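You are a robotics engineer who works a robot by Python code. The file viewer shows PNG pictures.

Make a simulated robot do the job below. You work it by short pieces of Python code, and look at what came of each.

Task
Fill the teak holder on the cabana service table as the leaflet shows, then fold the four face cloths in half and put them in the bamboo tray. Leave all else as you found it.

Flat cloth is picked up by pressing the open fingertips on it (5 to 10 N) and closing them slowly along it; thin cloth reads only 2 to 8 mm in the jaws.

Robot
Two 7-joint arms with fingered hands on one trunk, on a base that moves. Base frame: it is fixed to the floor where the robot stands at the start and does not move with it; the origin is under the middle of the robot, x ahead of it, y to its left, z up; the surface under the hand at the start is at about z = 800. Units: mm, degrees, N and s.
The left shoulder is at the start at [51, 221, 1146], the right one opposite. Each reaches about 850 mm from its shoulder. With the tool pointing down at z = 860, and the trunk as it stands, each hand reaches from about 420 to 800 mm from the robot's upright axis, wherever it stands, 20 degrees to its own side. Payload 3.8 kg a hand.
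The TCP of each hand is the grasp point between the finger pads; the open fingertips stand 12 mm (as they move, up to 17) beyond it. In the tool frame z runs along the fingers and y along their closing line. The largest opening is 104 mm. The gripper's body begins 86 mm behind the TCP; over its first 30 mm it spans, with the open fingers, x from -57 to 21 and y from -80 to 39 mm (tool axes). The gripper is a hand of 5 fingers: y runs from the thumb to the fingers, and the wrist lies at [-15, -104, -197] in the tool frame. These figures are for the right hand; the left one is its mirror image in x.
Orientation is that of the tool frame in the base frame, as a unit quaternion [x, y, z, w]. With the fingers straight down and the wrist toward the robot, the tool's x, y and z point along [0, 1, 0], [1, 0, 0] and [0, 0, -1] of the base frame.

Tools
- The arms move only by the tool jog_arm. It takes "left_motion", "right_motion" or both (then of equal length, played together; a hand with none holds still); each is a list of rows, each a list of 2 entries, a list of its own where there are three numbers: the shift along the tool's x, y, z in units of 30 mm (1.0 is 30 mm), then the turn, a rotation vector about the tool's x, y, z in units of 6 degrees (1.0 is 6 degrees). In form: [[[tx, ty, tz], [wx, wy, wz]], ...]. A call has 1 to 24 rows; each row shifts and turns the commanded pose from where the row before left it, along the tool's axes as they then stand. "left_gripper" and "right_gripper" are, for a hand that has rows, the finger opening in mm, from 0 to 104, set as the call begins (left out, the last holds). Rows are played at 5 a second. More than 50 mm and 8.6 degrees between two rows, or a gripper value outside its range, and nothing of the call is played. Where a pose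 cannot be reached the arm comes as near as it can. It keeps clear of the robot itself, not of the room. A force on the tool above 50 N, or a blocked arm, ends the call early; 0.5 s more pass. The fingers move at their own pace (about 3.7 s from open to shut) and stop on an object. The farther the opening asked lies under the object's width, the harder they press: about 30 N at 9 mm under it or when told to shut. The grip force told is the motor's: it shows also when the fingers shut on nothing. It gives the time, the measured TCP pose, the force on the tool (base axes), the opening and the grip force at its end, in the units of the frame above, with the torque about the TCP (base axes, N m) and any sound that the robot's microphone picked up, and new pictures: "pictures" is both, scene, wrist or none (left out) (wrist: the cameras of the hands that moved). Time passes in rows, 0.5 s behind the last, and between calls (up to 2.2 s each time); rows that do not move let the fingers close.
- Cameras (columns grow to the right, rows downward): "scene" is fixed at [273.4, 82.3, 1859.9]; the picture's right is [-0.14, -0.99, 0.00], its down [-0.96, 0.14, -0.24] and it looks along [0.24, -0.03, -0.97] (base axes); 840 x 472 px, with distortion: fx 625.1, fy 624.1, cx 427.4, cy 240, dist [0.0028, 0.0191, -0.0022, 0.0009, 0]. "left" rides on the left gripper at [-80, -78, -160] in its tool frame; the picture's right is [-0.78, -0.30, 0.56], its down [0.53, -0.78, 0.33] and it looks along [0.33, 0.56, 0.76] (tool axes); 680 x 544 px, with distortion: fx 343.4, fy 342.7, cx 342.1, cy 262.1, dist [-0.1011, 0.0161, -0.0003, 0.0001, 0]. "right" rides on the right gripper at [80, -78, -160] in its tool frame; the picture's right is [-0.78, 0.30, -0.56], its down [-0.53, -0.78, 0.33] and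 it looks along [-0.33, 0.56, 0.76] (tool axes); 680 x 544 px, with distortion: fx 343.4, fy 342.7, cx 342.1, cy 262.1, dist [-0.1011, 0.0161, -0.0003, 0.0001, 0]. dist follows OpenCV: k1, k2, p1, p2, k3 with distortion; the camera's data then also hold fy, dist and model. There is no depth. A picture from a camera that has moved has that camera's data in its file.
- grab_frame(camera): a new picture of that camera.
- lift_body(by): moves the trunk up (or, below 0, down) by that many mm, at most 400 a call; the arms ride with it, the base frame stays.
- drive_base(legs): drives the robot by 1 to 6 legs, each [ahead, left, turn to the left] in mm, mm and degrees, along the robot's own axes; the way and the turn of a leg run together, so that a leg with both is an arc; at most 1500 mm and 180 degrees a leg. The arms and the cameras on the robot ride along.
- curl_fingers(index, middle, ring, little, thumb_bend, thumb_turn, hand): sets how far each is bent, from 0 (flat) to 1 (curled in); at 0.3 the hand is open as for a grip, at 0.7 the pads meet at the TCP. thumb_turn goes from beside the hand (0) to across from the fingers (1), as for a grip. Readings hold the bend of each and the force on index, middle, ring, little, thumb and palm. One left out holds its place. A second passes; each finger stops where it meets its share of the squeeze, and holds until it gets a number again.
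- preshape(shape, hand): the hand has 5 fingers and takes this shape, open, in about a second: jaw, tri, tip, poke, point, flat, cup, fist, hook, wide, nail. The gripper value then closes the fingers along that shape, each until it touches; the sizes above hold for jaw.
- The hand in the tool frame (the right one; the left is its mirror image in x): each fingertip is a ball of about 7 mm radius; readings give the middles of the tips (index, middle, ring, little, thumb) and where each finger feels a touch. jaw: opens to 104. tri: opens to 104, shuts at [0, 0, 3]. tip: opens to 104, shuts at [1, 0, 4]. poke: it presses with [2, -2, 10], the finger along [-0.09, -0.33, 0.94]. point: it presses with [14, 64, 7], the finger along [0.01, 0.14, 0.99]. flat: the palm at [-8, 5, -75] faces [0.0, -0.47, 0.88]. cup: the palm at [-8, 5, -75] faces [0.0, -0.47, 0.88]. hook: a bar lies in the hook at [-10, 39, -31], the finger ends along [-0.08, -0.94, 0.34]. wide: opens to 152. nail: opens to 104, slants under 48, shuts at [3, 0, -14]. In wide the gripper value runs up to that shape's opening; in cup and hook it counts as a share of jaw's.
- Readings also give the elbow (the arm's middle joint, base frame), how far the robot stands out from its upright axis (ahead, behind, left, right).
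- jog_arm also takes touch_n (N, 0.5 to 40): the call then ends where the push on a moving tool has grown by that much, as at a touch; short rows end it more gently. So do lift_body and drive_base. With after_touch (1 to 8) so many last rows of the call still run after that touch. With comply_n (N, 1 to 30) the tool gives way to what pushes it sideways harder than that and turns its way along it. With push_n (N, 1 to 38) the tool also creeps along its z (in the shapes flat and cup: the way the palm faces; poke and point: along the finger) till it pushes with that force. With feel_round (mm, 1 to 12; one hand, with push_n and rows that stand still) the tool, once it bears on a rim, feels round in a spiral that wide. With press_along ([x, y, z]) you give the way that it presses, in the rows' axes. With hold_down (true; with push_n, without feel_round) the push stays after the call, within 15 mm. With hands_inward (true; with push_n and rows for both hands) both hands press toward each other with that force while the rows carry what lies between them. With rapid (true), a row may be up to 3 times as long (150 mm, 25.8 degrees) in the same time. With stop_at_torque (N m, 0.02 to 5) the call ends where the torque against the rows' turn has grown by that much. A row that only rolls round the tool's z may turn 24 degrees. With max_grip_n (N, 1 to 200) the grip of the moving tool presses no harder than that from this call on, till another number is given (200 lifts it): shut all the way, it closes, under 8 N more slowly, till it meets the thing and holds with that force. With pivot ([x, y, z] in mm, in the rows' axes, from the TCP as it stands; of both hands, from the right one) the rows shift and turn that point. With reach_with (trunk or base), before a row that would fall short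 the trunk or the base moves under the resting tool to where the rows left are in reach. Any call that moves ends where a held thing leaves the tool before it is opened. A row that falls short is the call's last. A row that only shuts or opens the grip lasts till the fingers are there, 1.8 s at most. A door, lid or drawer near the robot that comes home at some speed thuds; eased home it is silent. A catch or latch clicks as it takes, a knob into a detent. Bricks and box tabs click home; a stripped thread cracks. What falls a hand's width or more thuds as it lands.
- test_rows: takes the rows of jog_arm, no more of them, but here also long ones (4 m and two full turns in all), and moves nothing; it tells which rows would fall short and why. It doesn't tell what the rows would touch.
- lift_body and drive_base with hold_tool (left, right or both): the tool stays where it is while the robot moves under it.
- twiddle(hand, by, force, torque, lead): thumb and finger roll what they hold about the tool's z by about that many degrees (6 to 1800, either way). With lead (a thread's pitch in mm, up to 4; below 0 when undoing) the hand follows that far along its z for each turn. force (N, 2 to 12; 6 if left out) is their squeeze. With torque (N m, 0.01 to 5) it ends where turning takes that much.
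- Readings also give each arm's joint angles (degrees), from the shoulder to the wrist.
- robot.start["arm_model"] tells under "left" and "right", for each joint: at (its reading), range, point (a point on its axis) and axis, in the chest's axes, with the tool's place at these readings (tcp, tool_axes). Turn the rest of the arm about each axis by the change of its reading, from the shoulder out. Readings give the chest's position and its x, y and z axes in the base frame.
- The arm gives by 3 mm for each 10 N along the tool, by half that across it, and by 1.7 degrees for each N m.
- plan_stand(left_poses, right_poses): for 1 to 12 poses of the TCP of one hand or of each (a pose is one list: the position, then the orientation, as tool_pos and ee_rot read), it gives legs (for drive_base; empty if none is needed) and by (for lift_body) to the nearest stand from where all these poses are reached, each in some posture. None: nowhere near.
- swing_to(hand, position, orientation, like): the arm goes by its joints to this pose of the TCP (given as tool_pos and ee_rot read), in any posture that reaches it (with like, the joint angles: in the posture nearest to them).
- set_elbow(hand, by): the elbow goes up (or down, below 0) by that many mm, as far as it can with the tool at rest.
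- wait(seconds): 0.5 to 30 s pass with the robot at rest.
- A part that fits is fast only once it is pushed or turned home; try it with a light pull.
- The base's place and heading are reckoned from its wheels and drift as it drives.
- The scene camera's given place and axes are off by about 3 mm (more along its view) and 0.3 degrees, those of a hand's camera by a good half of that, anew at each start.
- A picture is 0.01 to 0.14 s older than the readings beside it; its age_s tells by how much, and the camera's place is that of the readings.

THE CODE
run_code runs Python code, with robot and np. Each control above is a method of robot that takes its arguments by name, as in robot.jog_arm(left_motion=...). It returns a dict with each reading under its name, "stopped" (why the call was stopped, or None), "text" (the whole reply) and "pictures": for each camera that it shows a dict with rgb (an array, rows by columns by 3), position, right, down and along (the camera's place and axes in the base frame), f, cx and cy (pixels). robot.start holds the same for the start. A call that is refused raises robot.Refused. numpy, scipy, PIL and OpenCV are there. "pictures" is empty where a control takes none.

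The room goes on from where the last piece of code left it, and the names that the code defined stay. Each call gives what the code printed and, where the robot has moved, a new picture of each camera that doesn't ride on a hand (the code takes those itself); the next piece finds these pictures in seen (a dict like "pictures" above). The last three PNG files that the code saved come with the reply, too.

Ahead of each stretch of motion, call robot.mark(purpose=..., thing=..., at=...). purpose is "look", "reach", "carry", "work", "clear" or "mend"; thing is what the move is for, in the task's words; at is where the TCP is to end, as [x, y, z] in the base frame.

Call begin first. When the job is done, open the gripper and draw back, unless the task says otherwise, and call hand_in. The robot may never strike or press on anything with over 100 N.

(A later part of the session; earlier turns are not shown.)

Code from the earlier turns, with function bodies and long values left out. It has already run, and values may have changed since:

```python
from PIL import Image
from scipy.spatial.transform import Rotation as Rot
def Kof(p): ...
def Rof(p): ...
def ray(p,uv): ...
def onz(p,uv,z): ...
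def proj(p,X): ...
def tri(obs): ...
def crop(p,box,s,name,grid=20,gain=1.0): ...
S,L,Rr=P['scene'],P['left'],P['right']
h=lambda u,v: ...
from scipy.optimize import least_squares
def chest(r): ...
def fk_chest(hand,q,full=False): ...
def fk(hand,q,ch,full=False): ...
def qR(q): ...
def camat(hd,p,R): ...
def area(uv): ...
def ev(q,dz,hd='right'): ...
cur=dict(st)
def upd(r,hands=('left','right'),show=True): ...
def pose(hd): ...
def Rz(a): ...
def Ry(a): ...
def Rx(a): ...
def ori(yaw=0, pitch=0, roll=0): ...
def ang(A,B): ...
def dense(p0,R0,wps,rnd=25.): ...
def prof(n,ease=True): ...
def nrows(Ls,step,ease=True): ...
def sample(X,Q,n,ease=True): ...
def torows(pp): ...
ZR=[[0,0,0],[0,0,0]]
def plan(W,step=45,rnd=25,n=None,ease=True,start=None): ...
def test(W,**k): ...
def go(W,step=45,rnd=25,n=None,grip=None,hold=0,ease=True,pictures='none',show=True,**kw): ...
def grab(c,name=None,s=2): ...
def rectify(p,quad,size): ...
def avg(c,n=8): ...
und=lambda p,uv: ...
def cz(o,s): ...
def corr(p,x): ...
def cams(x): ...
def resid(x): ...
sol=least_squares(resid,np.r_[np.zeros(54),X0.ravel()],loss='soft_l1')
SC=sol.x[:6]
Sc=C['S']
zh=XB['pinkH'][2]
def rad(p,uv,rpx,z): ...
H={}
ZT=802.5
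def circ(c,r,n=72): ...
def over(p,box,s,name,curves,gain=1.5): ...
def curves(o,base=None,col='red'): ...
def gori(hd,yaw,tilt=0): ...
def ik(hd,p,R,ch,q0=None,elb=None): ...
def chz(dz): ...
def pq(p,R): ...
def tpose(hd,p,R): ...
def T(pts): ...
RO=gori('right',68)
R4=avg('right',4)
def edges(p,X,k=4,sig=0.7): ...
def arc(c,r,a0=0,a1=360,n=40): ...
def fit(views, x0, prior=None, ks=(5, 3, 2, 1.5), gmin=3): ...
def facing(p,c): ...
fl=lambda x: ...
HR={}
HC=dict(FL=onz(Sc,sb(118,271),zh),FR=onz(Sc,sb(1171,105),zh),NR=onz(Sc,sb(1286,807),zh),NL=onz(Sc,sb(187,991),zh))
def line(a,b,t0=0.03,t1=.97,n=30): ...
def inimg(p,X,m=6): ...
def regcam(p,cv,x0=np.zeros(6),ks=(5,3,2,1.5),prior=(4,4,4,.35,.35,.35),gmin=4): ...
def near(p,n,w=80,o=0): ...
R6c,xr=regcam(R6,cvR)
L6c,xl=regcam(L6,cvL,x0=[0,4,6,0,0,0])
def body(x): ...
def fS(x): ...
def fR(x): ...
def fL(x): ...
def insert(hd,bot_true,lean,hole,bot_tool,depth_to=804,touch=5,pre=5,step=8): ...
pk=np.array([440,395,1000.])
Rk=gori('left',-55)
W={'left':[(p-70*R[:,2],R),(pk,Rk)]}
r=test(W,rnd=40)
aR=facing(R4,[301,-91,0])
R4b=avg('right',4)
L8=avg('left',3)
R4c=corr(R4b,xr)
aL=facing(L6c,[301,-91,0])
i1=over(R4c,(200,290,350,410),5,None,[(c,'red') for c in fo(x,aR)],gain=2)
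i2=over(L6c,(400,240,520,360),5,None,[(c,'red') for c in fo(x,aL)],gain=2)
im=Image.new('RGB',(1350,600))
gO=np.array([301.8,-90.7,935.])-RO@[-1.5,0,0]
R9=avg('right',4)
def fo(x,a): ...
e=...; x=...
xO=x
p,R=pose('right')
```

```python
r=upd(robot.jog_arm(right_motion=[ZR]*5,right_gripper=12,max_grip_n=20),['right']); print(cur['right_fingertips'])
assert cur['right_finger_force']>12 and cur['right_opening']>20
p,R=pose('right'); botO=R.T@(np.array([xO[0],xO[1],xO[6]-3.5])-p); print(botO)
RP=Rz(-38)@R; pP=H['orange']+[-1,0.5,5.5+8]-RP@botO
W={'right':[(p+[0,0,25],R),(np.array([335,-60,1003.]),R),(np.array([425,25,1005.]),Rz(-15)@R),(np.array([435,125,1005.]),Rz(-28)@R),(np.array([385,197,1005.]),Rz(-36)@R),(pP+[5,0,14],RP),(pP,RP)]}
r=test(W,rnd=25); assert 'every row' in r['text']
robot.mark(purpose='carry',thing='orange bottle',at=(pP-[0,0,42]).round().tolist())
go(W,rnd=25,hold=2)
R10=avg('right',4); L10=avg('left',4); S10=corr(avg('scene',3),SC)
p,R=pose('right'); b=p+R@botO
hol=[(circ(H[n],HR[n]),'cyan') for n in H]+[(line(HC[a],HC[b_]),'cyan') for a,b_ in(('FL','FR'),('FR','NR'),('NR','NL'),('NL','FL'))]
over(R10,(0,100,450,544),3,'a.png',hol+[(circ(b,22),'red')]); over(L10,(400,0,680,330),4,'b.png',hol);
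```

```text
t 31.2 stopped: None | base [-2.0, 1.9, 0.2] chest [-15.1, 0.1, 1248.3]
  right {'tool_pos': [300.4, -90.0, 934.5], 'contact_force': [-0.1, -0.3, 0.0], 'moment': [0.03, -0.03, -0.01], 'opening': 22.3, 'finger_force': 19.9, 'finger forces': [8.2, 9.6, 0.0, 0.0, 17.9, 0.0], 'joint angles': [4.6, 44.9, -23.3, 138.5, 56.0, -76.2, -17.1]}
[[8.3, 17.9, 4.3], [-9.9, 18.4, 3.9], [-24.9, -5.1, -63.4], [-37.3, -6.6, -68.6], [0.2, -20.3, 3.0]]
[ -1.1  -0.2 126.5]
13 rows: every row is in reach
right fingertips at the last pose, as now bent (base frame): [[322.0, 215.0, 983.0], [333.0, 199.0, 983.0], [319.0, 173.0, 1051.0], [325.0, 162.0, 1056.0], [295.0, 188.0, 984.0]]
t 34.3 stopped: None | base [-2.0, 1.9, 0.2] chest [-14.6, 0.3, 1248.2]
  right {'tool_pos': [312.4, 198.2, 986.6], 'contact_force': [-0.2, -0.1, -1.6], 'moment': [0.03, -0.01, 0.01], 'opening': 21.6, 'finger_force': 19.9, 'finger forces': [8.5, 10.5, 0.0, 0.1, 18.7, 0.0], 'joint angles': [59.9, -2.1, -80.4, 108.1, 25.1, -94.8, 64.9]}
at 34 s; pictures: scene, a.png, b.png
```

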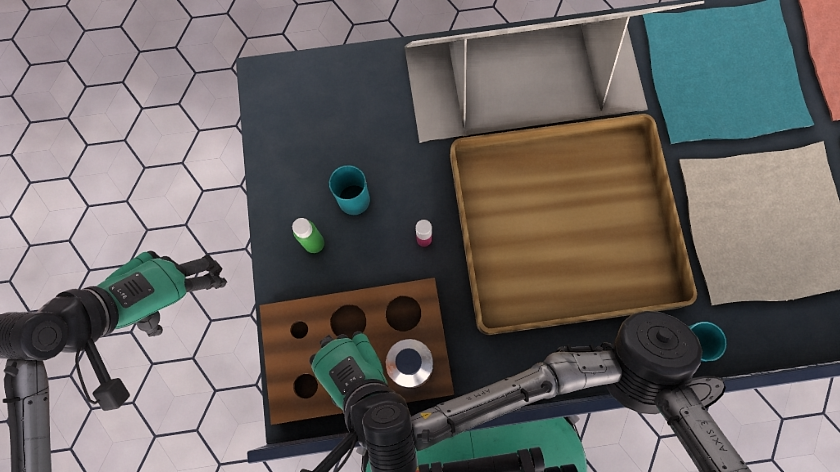

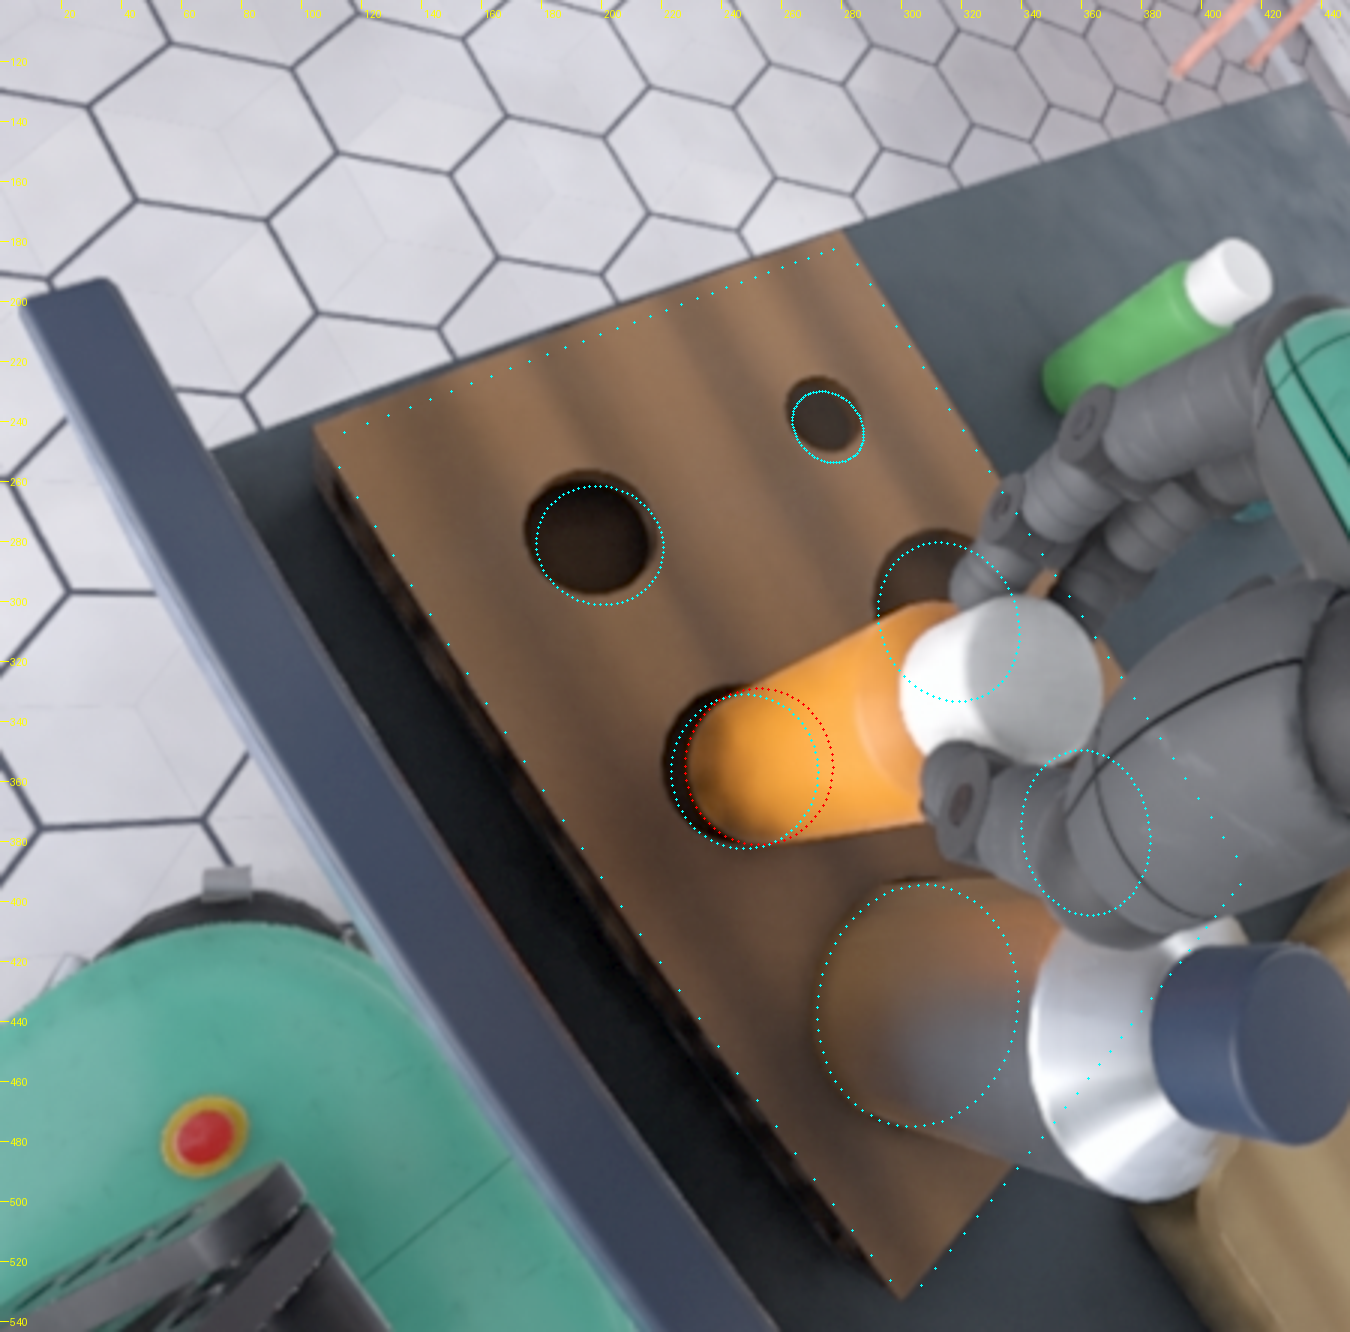

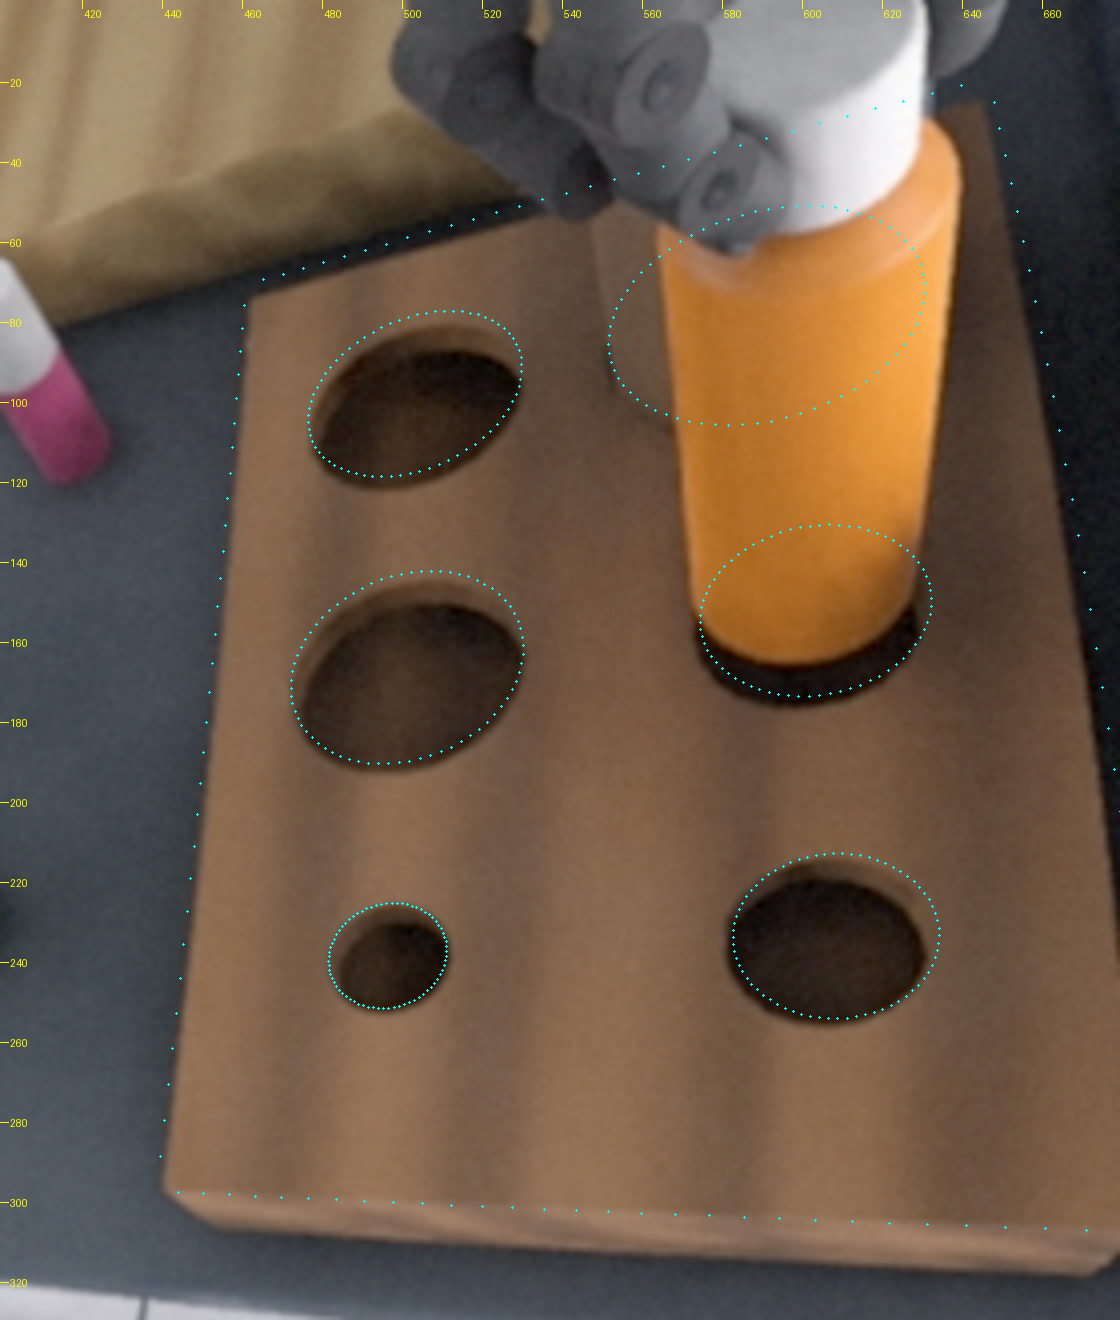

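```python
HN=list(H); CN=['FL','FR','NR','NL']
def hmodel(y):
    return {n:y[3*i:3*i+3] for i,n in enumerate(HN)},{n:np.r_[y[18+2*i:20+2*i],zh] for i,n in enumerate(CN)}
def hcurves(p,y,spec):
    hh,cc=hmodel(y); out=[]
    for s in spec:
        if s[0] in hh:
            a=facing(p,H[s[0]])+(s[2] if len(s)>2 else 0); out.append(arc(np.r_[hh[s[0]][:2],zh],hh[s[0]][2],a-s[1],a+s[1],30))
        else: out.append(line(cc[s[0]],cc[s[1]],s[2],s[3]))
    return out
VS=[(Sc,np.zeros(6),[(n,85) for n in HN]+[('FL','FR',.03,.97),('FR','NR',.03,.97),('NL','NR',.03,.97),('FL','NL',.03,.97)],(.1,.1,.1,.005,.005,.005)),
 (R4,xr,[(n,85) for n in HN]+[('NR','FR',.03,.7),('FL','NL',.05,.95),('FL','FR',.05,.85)],None),
 (L8,[1,1,5,0,0,0],[(n,85) for n in HN if n!='flask']+[('FL','FR',.03,.97),('FR','NR',.03,.4),('NR','NL',.03,.6),('FL','NL',.03,.85)],None),
 (L,sol.x[6:12],[(n,85) for n in('pink','cupB','green')]+[('FL','FR',.03,.6),('FL','NL',.03,.97),('NL','NR',.03,.3)],None),
 (R10,[0,-4,-2,0,0,0],[('green',85),('pink',85),('orange',60,-10),('cupB',30,-50),('FL','NL',.03,.97),('FL','FR',.03,.4),('NR','FR',.02,.25)],None)]
y=np.r_[np.concatenate([[H[n][0],H[n][1],HR[n]+.4] for n in HN]),np.concatenate([HC[n][:2] for n in CN])]
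xs=np.concatenate([regcam(p,hcurves(p,y,sp),x0=x0,prior=pr or (4,4,4,.35,.35,.35))[1] for p,x0,sp,pr in VS])
for k in (1.5,1.2):
    E=[[edges(corr(p,xs[6*i:6*i+6]),X,k)+(inimg(p,X),) for X in hcurves(p,y,sp)] for i,(p,_,sp,_) in enumerate(VS)]
    def res(v):
        r=[]
        for i,(p,_,sp,pr) in enumerate(VS):
            c=v[26+6*i:32+6*i]; q=corr(p,c)
            r+=[(((proj(q,X)-e)*n).sum(1))[(g>4)&m]/.4 for X,(e,n,g,m) in zip(hcurves(p,v[:26],sp),E[i])]+[3*c/np.array(pr or (4,4,4,.35,.35,.35))]
        return np.concatenate(r)
    s=least_squares(res,np.r_[y,xs],loss='soft_l1'); y=s.x[:26]; xs=s.x[26:]
print(np.median(abs(s.fun))*.4, xs.reshape(-1,6).round(2).tolist())
hh,cc=hmodel(y)
for n in HN: print(n,hh[n].round(2).tolist()); H[n]=np.r_[hh[n][:2],zh]; HR[n]=hh[n][2]
HC=cc; YH=y
R10c=corr(R10,xs[24:30]); L10c=corr(L10,xs[12:18])
def sil(x,p,z0,z1,r0,r1=None,n=20):
    r1=r0 if r1 is None else r1
    M=Rot.from_rotvec(np.radians([x[3],x[4],0])).as_matrix(); c=M.T@(p['position']-x[:3]); a=np.arctan2(c[1],c[0]); D=np.hypot(c[0],c[1]); rc=r0+(r1-r0)*(c[2]-z0)/(z1-z0); w=np.arccos(min(rc/D,.99))
    return [line([r0*np.cos(a+s*w),r0*np.sin(a+s*w),z0],[r1*np.cos(a+s*w),r1*np.sin(a+s*w),z1],0,1,n)@M.T+x[:3] for s in(-1,1)]
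aR=facing(R10c,H['orange']); aL=facing(L10c,H['orange'])
def fR(x): B=body(x); return [B(3.5,x[5],aR-70,aR+70),B(115.3,16.2,aR-70,aR+40)]+sil(x,R10c,15,85,x[5])
def fL(x): B=body(x); return [B(3.5,x[5],aL-70,aL+70),B(115.3,16.2,aL-60,aL+10)]+sil(x,L10c,8,100,x[5])
x,e=fit([(R10c,fR),(L10c,fL)],[313,194,856,0,0,22],prior=[9,9,9,3,3,.7]); print(x.round(2).tolist(),e,'hole',H['orange']); xo=x
over(R10c,(160,240,380,420),6,'a.png',[(c,'red') for c in fR(x)]+[(circ(H[n],HR[n]),'cyan') for n in H]); over(L10c,(520,0,680,270),5,'b.png',[(c,'red') for c in fL(x)]+[(circ(H[n],HR[n]),'cyan') for n in H]);
```

```text
0.10521337196795322 [[0.0, -0.0, -0.0, -0.0, 0.0, -0.0], [0.83, -0.22, -3.16, -0.11, 0.24, 0.07], [-1.11, 2.29, 8.26, 0.09, 0.04, 0.04], [-1.95, 2.26, 5.86, 0.14, 0.23, 0.52], [2.73, 1.69, -4.5, -0.77, 0.12, -0.45]]
pink [402.5, 278.95, 13.67]
cupB [403.83, 199.05, 28.67]
cupA [405.5, 108.93, 28.8]
green [312.42, 277.47, 18.64]
orange [313.85, 197.48, 22.75]
flask [320.29, 106.92, 34.64]
[314.86, 194.54, 853.75, 0.26, 0.18, 22.07] 0.19 hole [313.9 197.5 845. ]
at 34 s; pictures: a.png, b.png
```

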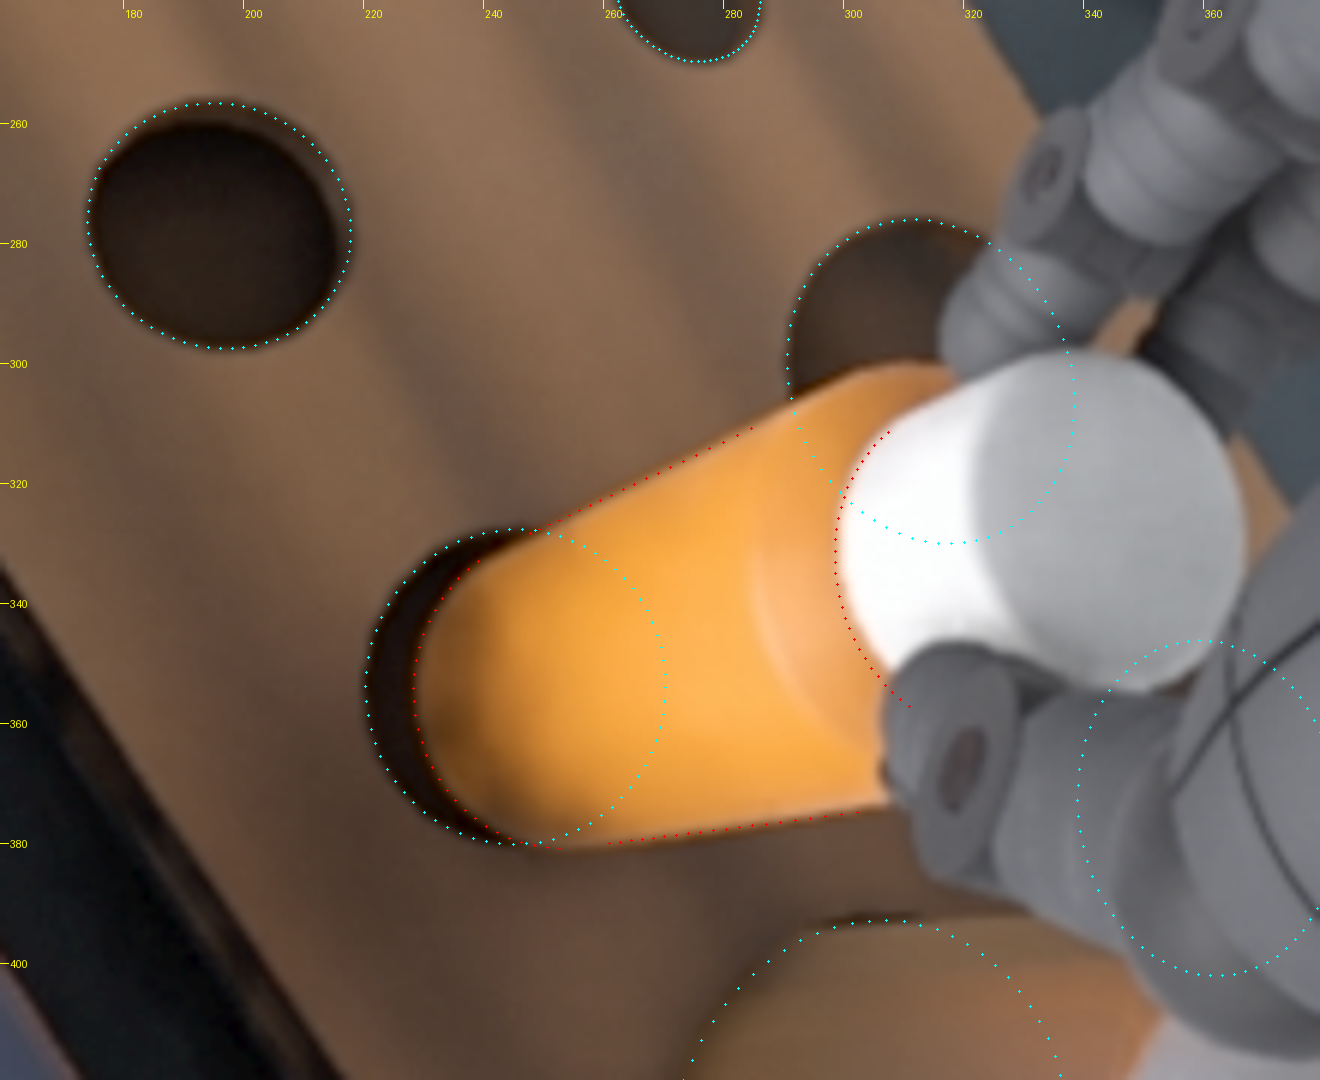

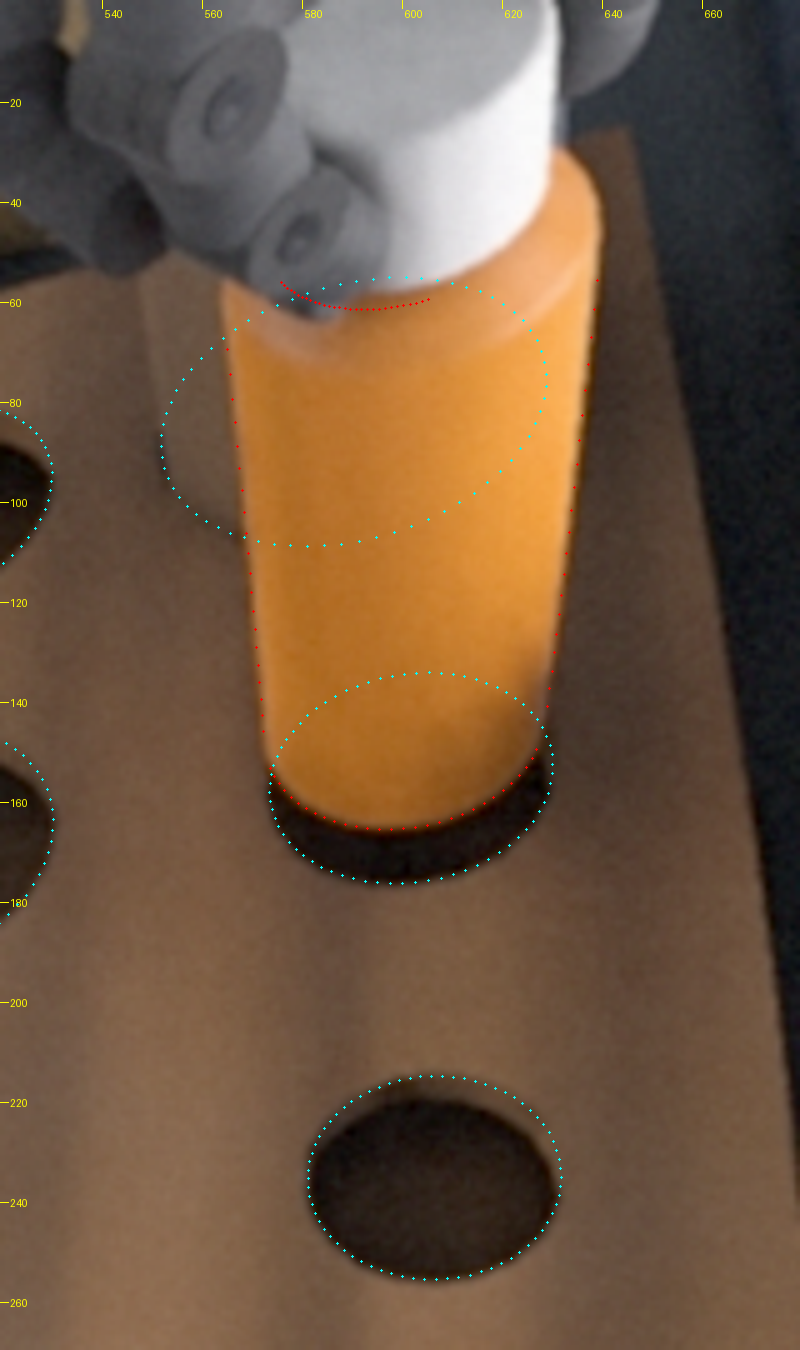

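```python
r=insert('right',xo[:3],(0.1,0.1),H['orange'],botO,depth_to=806,touch=4)
crop(avg('left',2),(480,0,680,270),4,'a.png',gain=1.5)
```

```text
t 37.0 stopped: stopped in row 8 (right hand): the force on the tool changed by as much as was asked; the commanded pose now lies on the row's line, as far along as the tool got | base [-2.0, 1.9, 0.2] chest [-14.7, 0.4, 1248.0]
  right {'tool_pos': [311.4, 202.4, 948.1], 'contact_force': [-0.1, -0.4, -0.3], 'moment': [0.02, 0.0, 0.02], 'opening': 21.2, 'finger_force': 19.8, 'finger forces': [9.5, 11.4, 0.0, 0.0, 18.9, 0.0], 'joint angles': [60.3, -1.2, -85.9, 105.4, 24.2, -89.2, 68.4]}
foot now at z 815.3 aim [311.2 201.4 938.8] | t: 37.0
left_tool_pos: [438.9, 395.7, 1000.7]
left_ee_rot: [0.953, 0.302, 0.002, -0.001]
left_contact_force: [-0.1, 0.2, 0.2]
left_moment: [-0.02, -0.02, 0.0]
left_opening: 90.9
left_finger_force: 0.0
left_shape: tri
left_bend: [0.35, 0.35, 0.95, 0.97, 0.35, 0.98]
left_finger forces: [0.0, 0.0, 0.0,
at 37 s; pictures: scene, a.png
```

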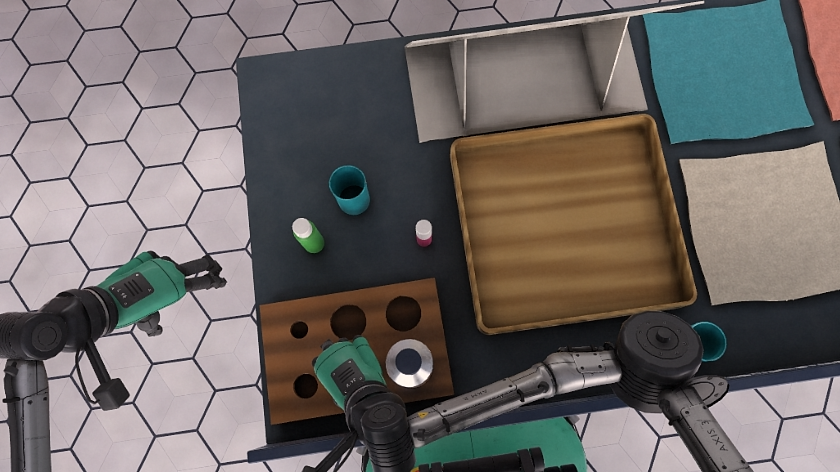

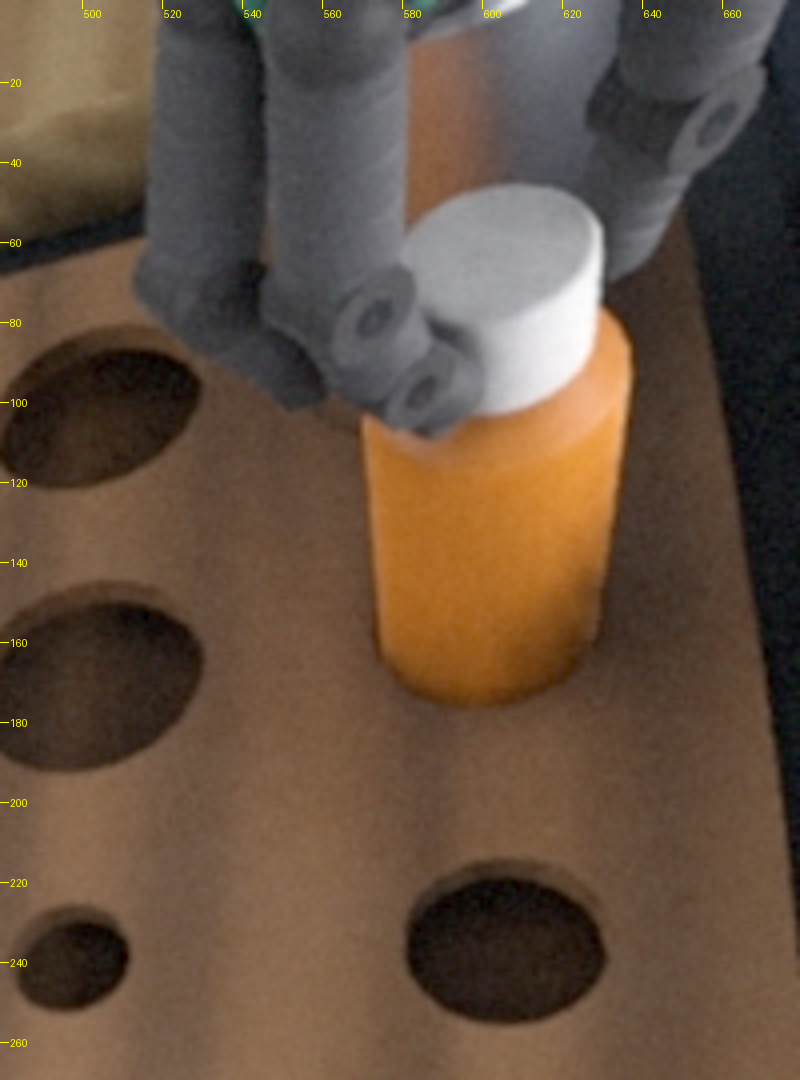

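```python
p,R=pose('right')
RA=gori('right',55); preA=np.array([290,-342,945.])
RG=gori('left',-40); preG=np.array([554.3,244.7,945.])
pl,Rl=pose('left')
robot.mark(purpose='clear',thing='orange bottle',at=(p+[0,0,85]).round().tolist())
upd(robot.jog_arm(right_motion=[ZR]*3,right_gripper=55),['right'])
W={'right':[(p+[0,0,40],R),(p+[25,-5,85],R),(np.array([385,80,1040.]),gori('right',36)),(np.array([400,-180,1010.]),gori('right',48)),(np.array([320,-325,975.]),RA),(preA,RA)],'left':[(np.array([530,290,985.]),gori('left',-44)),(preG,RG)]}
r=test(W,rnd=35); assert 'every row' in r['text']
robot.mark(purpose='reach',thing='green bottle',at=[554,245,883])
go(W,rnd=35,grip={'left':58,'right':84})
L11=avg('left',4); R11=avg('right',4)
aL=facing(L11,[554,245,0])
def fg(x,a): c=np.array([x[0],x[1],0]); return [arc(c+[0,0,x[2]],x[3],a+90,a+270),arc(c+[0,0,x[4]],x[3],a-75,a+75),arc(c+[0,0,x[6]],x[5],a-70,a+70)]
over(L11,(250,230,520,450),5,'a.png',curves('green',[554.3,244.7,796]))
over(R11,(150,200,450,450),4,'b.png',curves('cupA',[290,-342,806]));
```

```text
t 39.0 stopped: None | base [-2.0, 1.9, 0.2] chest [-15.0, 0.2, 1248.0]
  right {'tool_pos': [311.4, 201.3, 947.7], 'contact_force': [-0.2, -0.3, 0.1], 'moment': [0.02, -0.02, 0.02], 'opening': 54.7, 'finger_force': 0.1, 'finger forces': [0.0, 0.0, 0.1, 0.0, 0.0, 0.0], 'joint angles': [60.2, -1.0, -86.0, 105.6, 24.1, -89.2, 68.4]}
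17 rows: every row is in reach
left fingertips at the last pose, as now bent (base frame): [[588.0, 204.0, 942.0], [599.0, 217.0, 942.0], [565.0, 268.0, 1002.0], [571.0, 277.0, 1008.0], [514.0, 278.0, 943.0]]
right fingertips at the last pose, as now bent (base frame): [[302.0, -309.0, 941.0], [315.0, -319.0, 942.0], [306.0, -362.0, 1000.0], [315.0, -370.0, 1008.0], [269.0, -371.0, 942.0]]
t 42.9 stopped: None | base [-2.0, 1.9, 0.2] chest [-14.7, 0.1, 1247.2]
  right {'tool_pos': [289.9, -341.9, 944.9], 'contact_force': [0.0, -0.2, 0.1], 'moment': [0.01, 0.0, 0.01], 'opening': 83.5, 'finger_force': 0.1, 'finger forces': [0.0, 0.2, 0.0, 0.0, 0.0, 0.0], 'joint angles': [49.5, 113.3, -76.0, 129.2, 124.4, -33.6, -63.5]}
  left {'tool_pos': [554.6, 244.3, 945.3], 'contact_force': [0.1, 0.1, 0.2], 'moment': [-0.01, 0.02, -0.01], 'opening': 57.3, 'finger_force': 0.1, 'finger forces': [0.0, 0.1, 0.0, 0.0, 0.0, 0.0], 'joint angles': [37.9, 43.3, -27.2, 89.8, 64.6, -69.8, -20.8]}
at 43 s; pictures: scene, a.png, b.png
```

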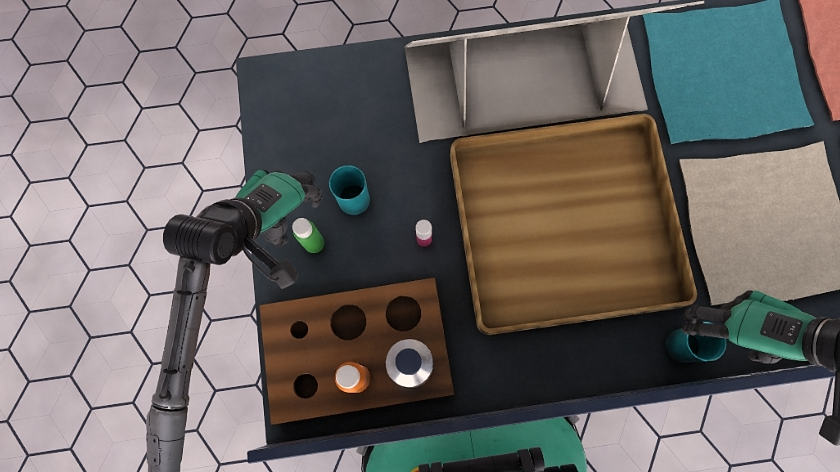

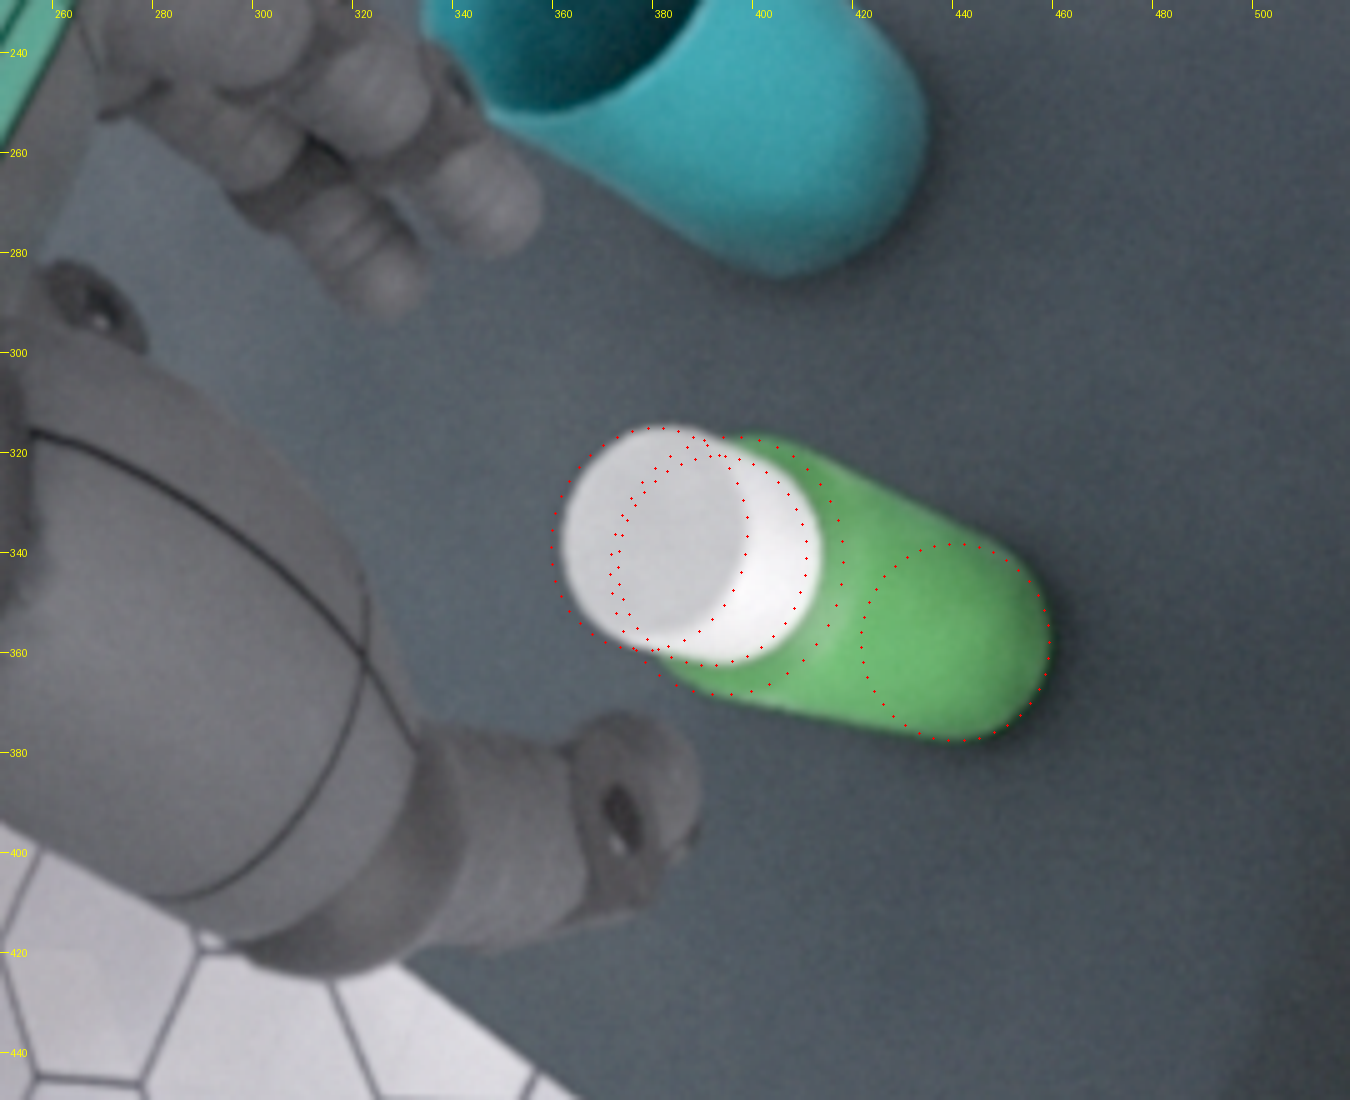

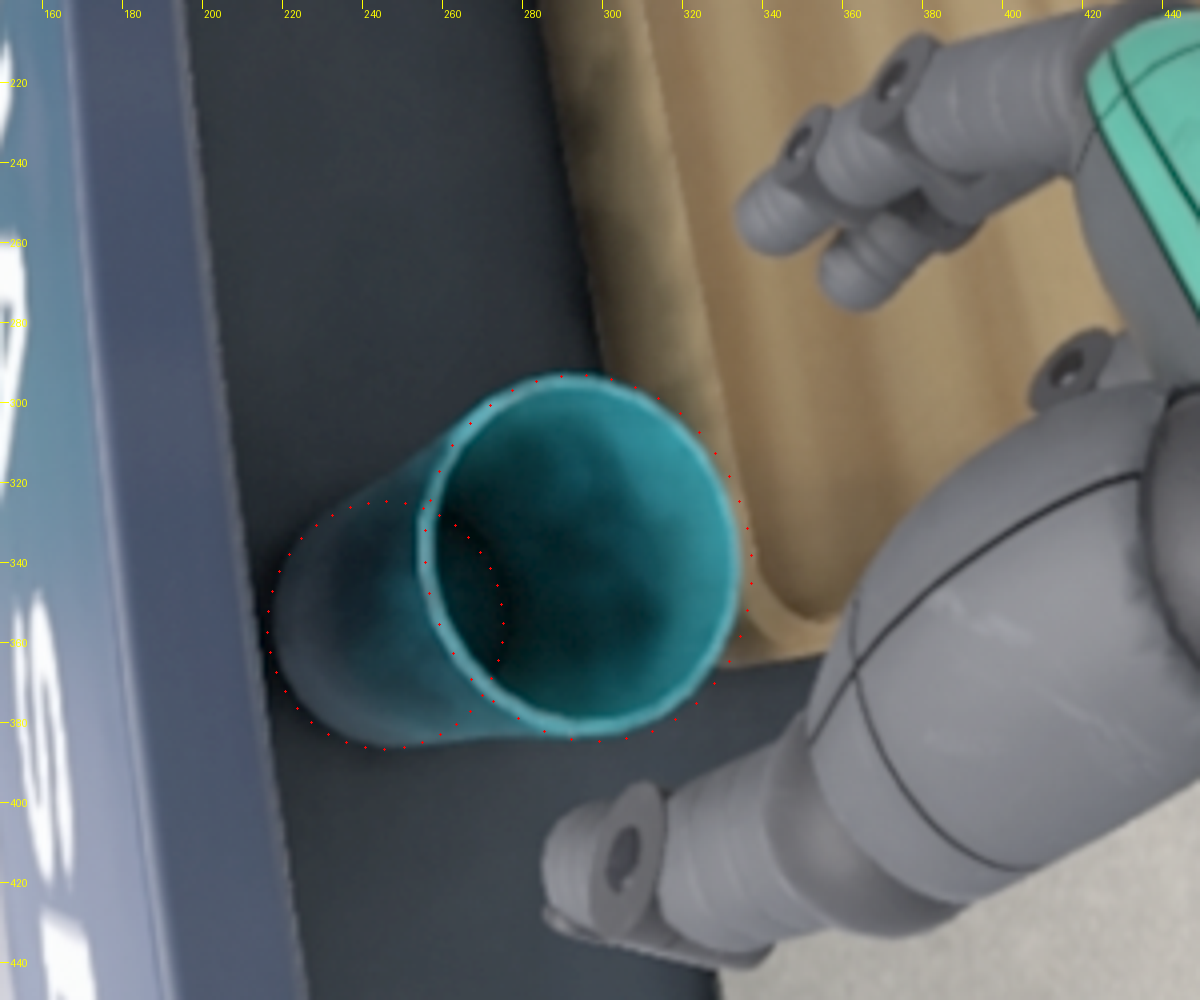

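```python
x,e=fit([(L11,lambda x:fg(x,aL))],[554.3,244.7,910.5,14,891,17.5,799],prior=[.8,.8,5,1,5,1,3],ks=(3,2,1.5),gmin=2); print(x.round(2).tolist(),e)
gG=np.array([x[0],x[1],881.])-RG@[.8,0,0]
robot.mark(purpose='reach',thing='green bottle',at=gG.round().tolist())
go({'left':[(gG,RG)]},step=18)
L12=avg('left',3)
def fg2(x,a): c=np.array([x[0],x[1],0]); return [arc(c+[0,0,x[4]],x[3],a-10,a+75),arc(c+[0,0,x[6]],x[5],a-70,a+70)]
x,e=fit([(L11,lambda x:fg(x,aL)),(L12,lambda x:fg2(x,aL))],x,prior=[3,3,5,1,5,1,3],ks=(3,2,1.5),gmin=2); print(x.round(2).tolist(),e); xG=x
p,R=pose('left'); off=R.T@(np.r_[x[:2],p[2]]-p); print(off); assert np.hypot(*off[:2])<3
r=upd(robot.jog_arm(left_motion=[ZR]*5,left_gripper=12,max_grip_n=16),['left']); print(cur['left_fingertips'])
assert cur['left_finger_force']>10 and cur['left_opening']>20
p,R=pose('left'); botG=R.T@(np.array([xG[0],xG[1],xG[6]-3.5])-p); print(botG)
RP=Rz(-2)@R; pP=H['green']+[1.5,-2.5,-6+8]-RP@botG
W={'left':[(p+[0,0,25],R),(p+[-20,4,72],R),(pP+[50,0,25],RP),(pP+[6,0,16],RP),(pP,RP)]}
r=test(W,rnd=20); assert 'every row' in r['text']
robot.mark(purpose='carry',thing='green bottle',at=(pP-[0,0,40]).round().tolist())
go(W,rnd=20,hold=2)
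L13=avg('left',5); S13=corr(avg('scene',3),SC); R13=avg('right',3)
p,R=pose('left'); b=p+R@botG
hol=[(circ(H[n],HR[n]),'cyan') for n in H]+[(line(HC[a],HC[b_]),'cyan') for a,b_ in(('FL','FR'),('FR','NR'),('NR','NL'),('NL','FL'))]
over(corr(L13,np.array([-1.5,2.5,6,0,0,0])),(250,100,680,544),3,'a.png',hol+[(circ(b+[-1.5,2.5,6],17.5),'red')]); over(R13,(150,0,450,200),4,'b.png',hol);
```

```text
[554.34, 243.9, 910.41, 14.2, 891.39, 18.18, 799.23] 0.09
t 44.3 stopped: None | base [-2.0, 1.9, 0.2] chest [-14.8, 0.0, 1247.2]
  left {'tool_pos': [553.5, 242.8, 880.4], 'contact_force': [0.0, 0.0, 0.1], 'moment': [0.0, 0.01, 0.0], 'opening': 57.3, 'finger_force': 0.0, 'finger forces': [0.1, 0.1, 0.0, 0.0, 0.0, 0.0], 'joint angles': [33.5, 40.8, -28.8, 84.8, 62.9, -62.6, -25.2]}
[555.41, 243.94, 908.22, 14.48, 889.69, 18.35, 796.21] 0.1
[2.1 0.7 0. ]
t 46.4 stopped: None | base [-2.0, 1.9, 0.2] chest [-14.7, 0.1, 1247.2]
  left {'tool_pos': [553.7, 242.9, 880.4], 'contact_force': [0.0, 0.1, 0.0], 'moment': [-0.01, 0.0, 0.0], 'opening': 27.6, 'finger_force': 16.1, 'finger forces': [7.8, 7.0, 0.1, 0.0, 15.2, 0.0], 'joint angles': [33.5, 40.8, -28.8, 84.8, 62.9, -62.6, -25.2]}
[[-9.6, 20.7, 4.5], [9.3, 20.0, 4.3], [24.8, -5.9, -65.1], [36.9, -5.8, -70.2], [0.8, -21.4, 3.1]]
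[ 1.9  0.6 87.7]
9 rows: every row is in reach
left fingertips at the last pose, as now bent (base frame): [[321.0, 253.0, 931.0], [333.0, 267.0, 931.0], [324.0, 296.0, 1000.0], [332.0, 305.0, 1005.0], [295.0, 288.0, 932.0]]
t 49.0 stopped: None | base [-2.0, 1.9, 0.2] chest [-15.4, -0.2, 1248.4]
  left {'tool_pos': [311.4, 273.5, 934.6], 'contact_force': [0.1, -0.3, -1.0], 'moment': [0.03, 0.01, 0.0], 'opening': 27.6, 'finger_force': 15.9, 'finger forces': [7.8, 7.0, 0.0, 0.0, 15.1, 0.0], 'joint angles': [-38.3, 52.2, 28.1, 137.6, 70.3, -62.9, -21.2]}
at 49 s; pictures: scene, a.png, b.png
```

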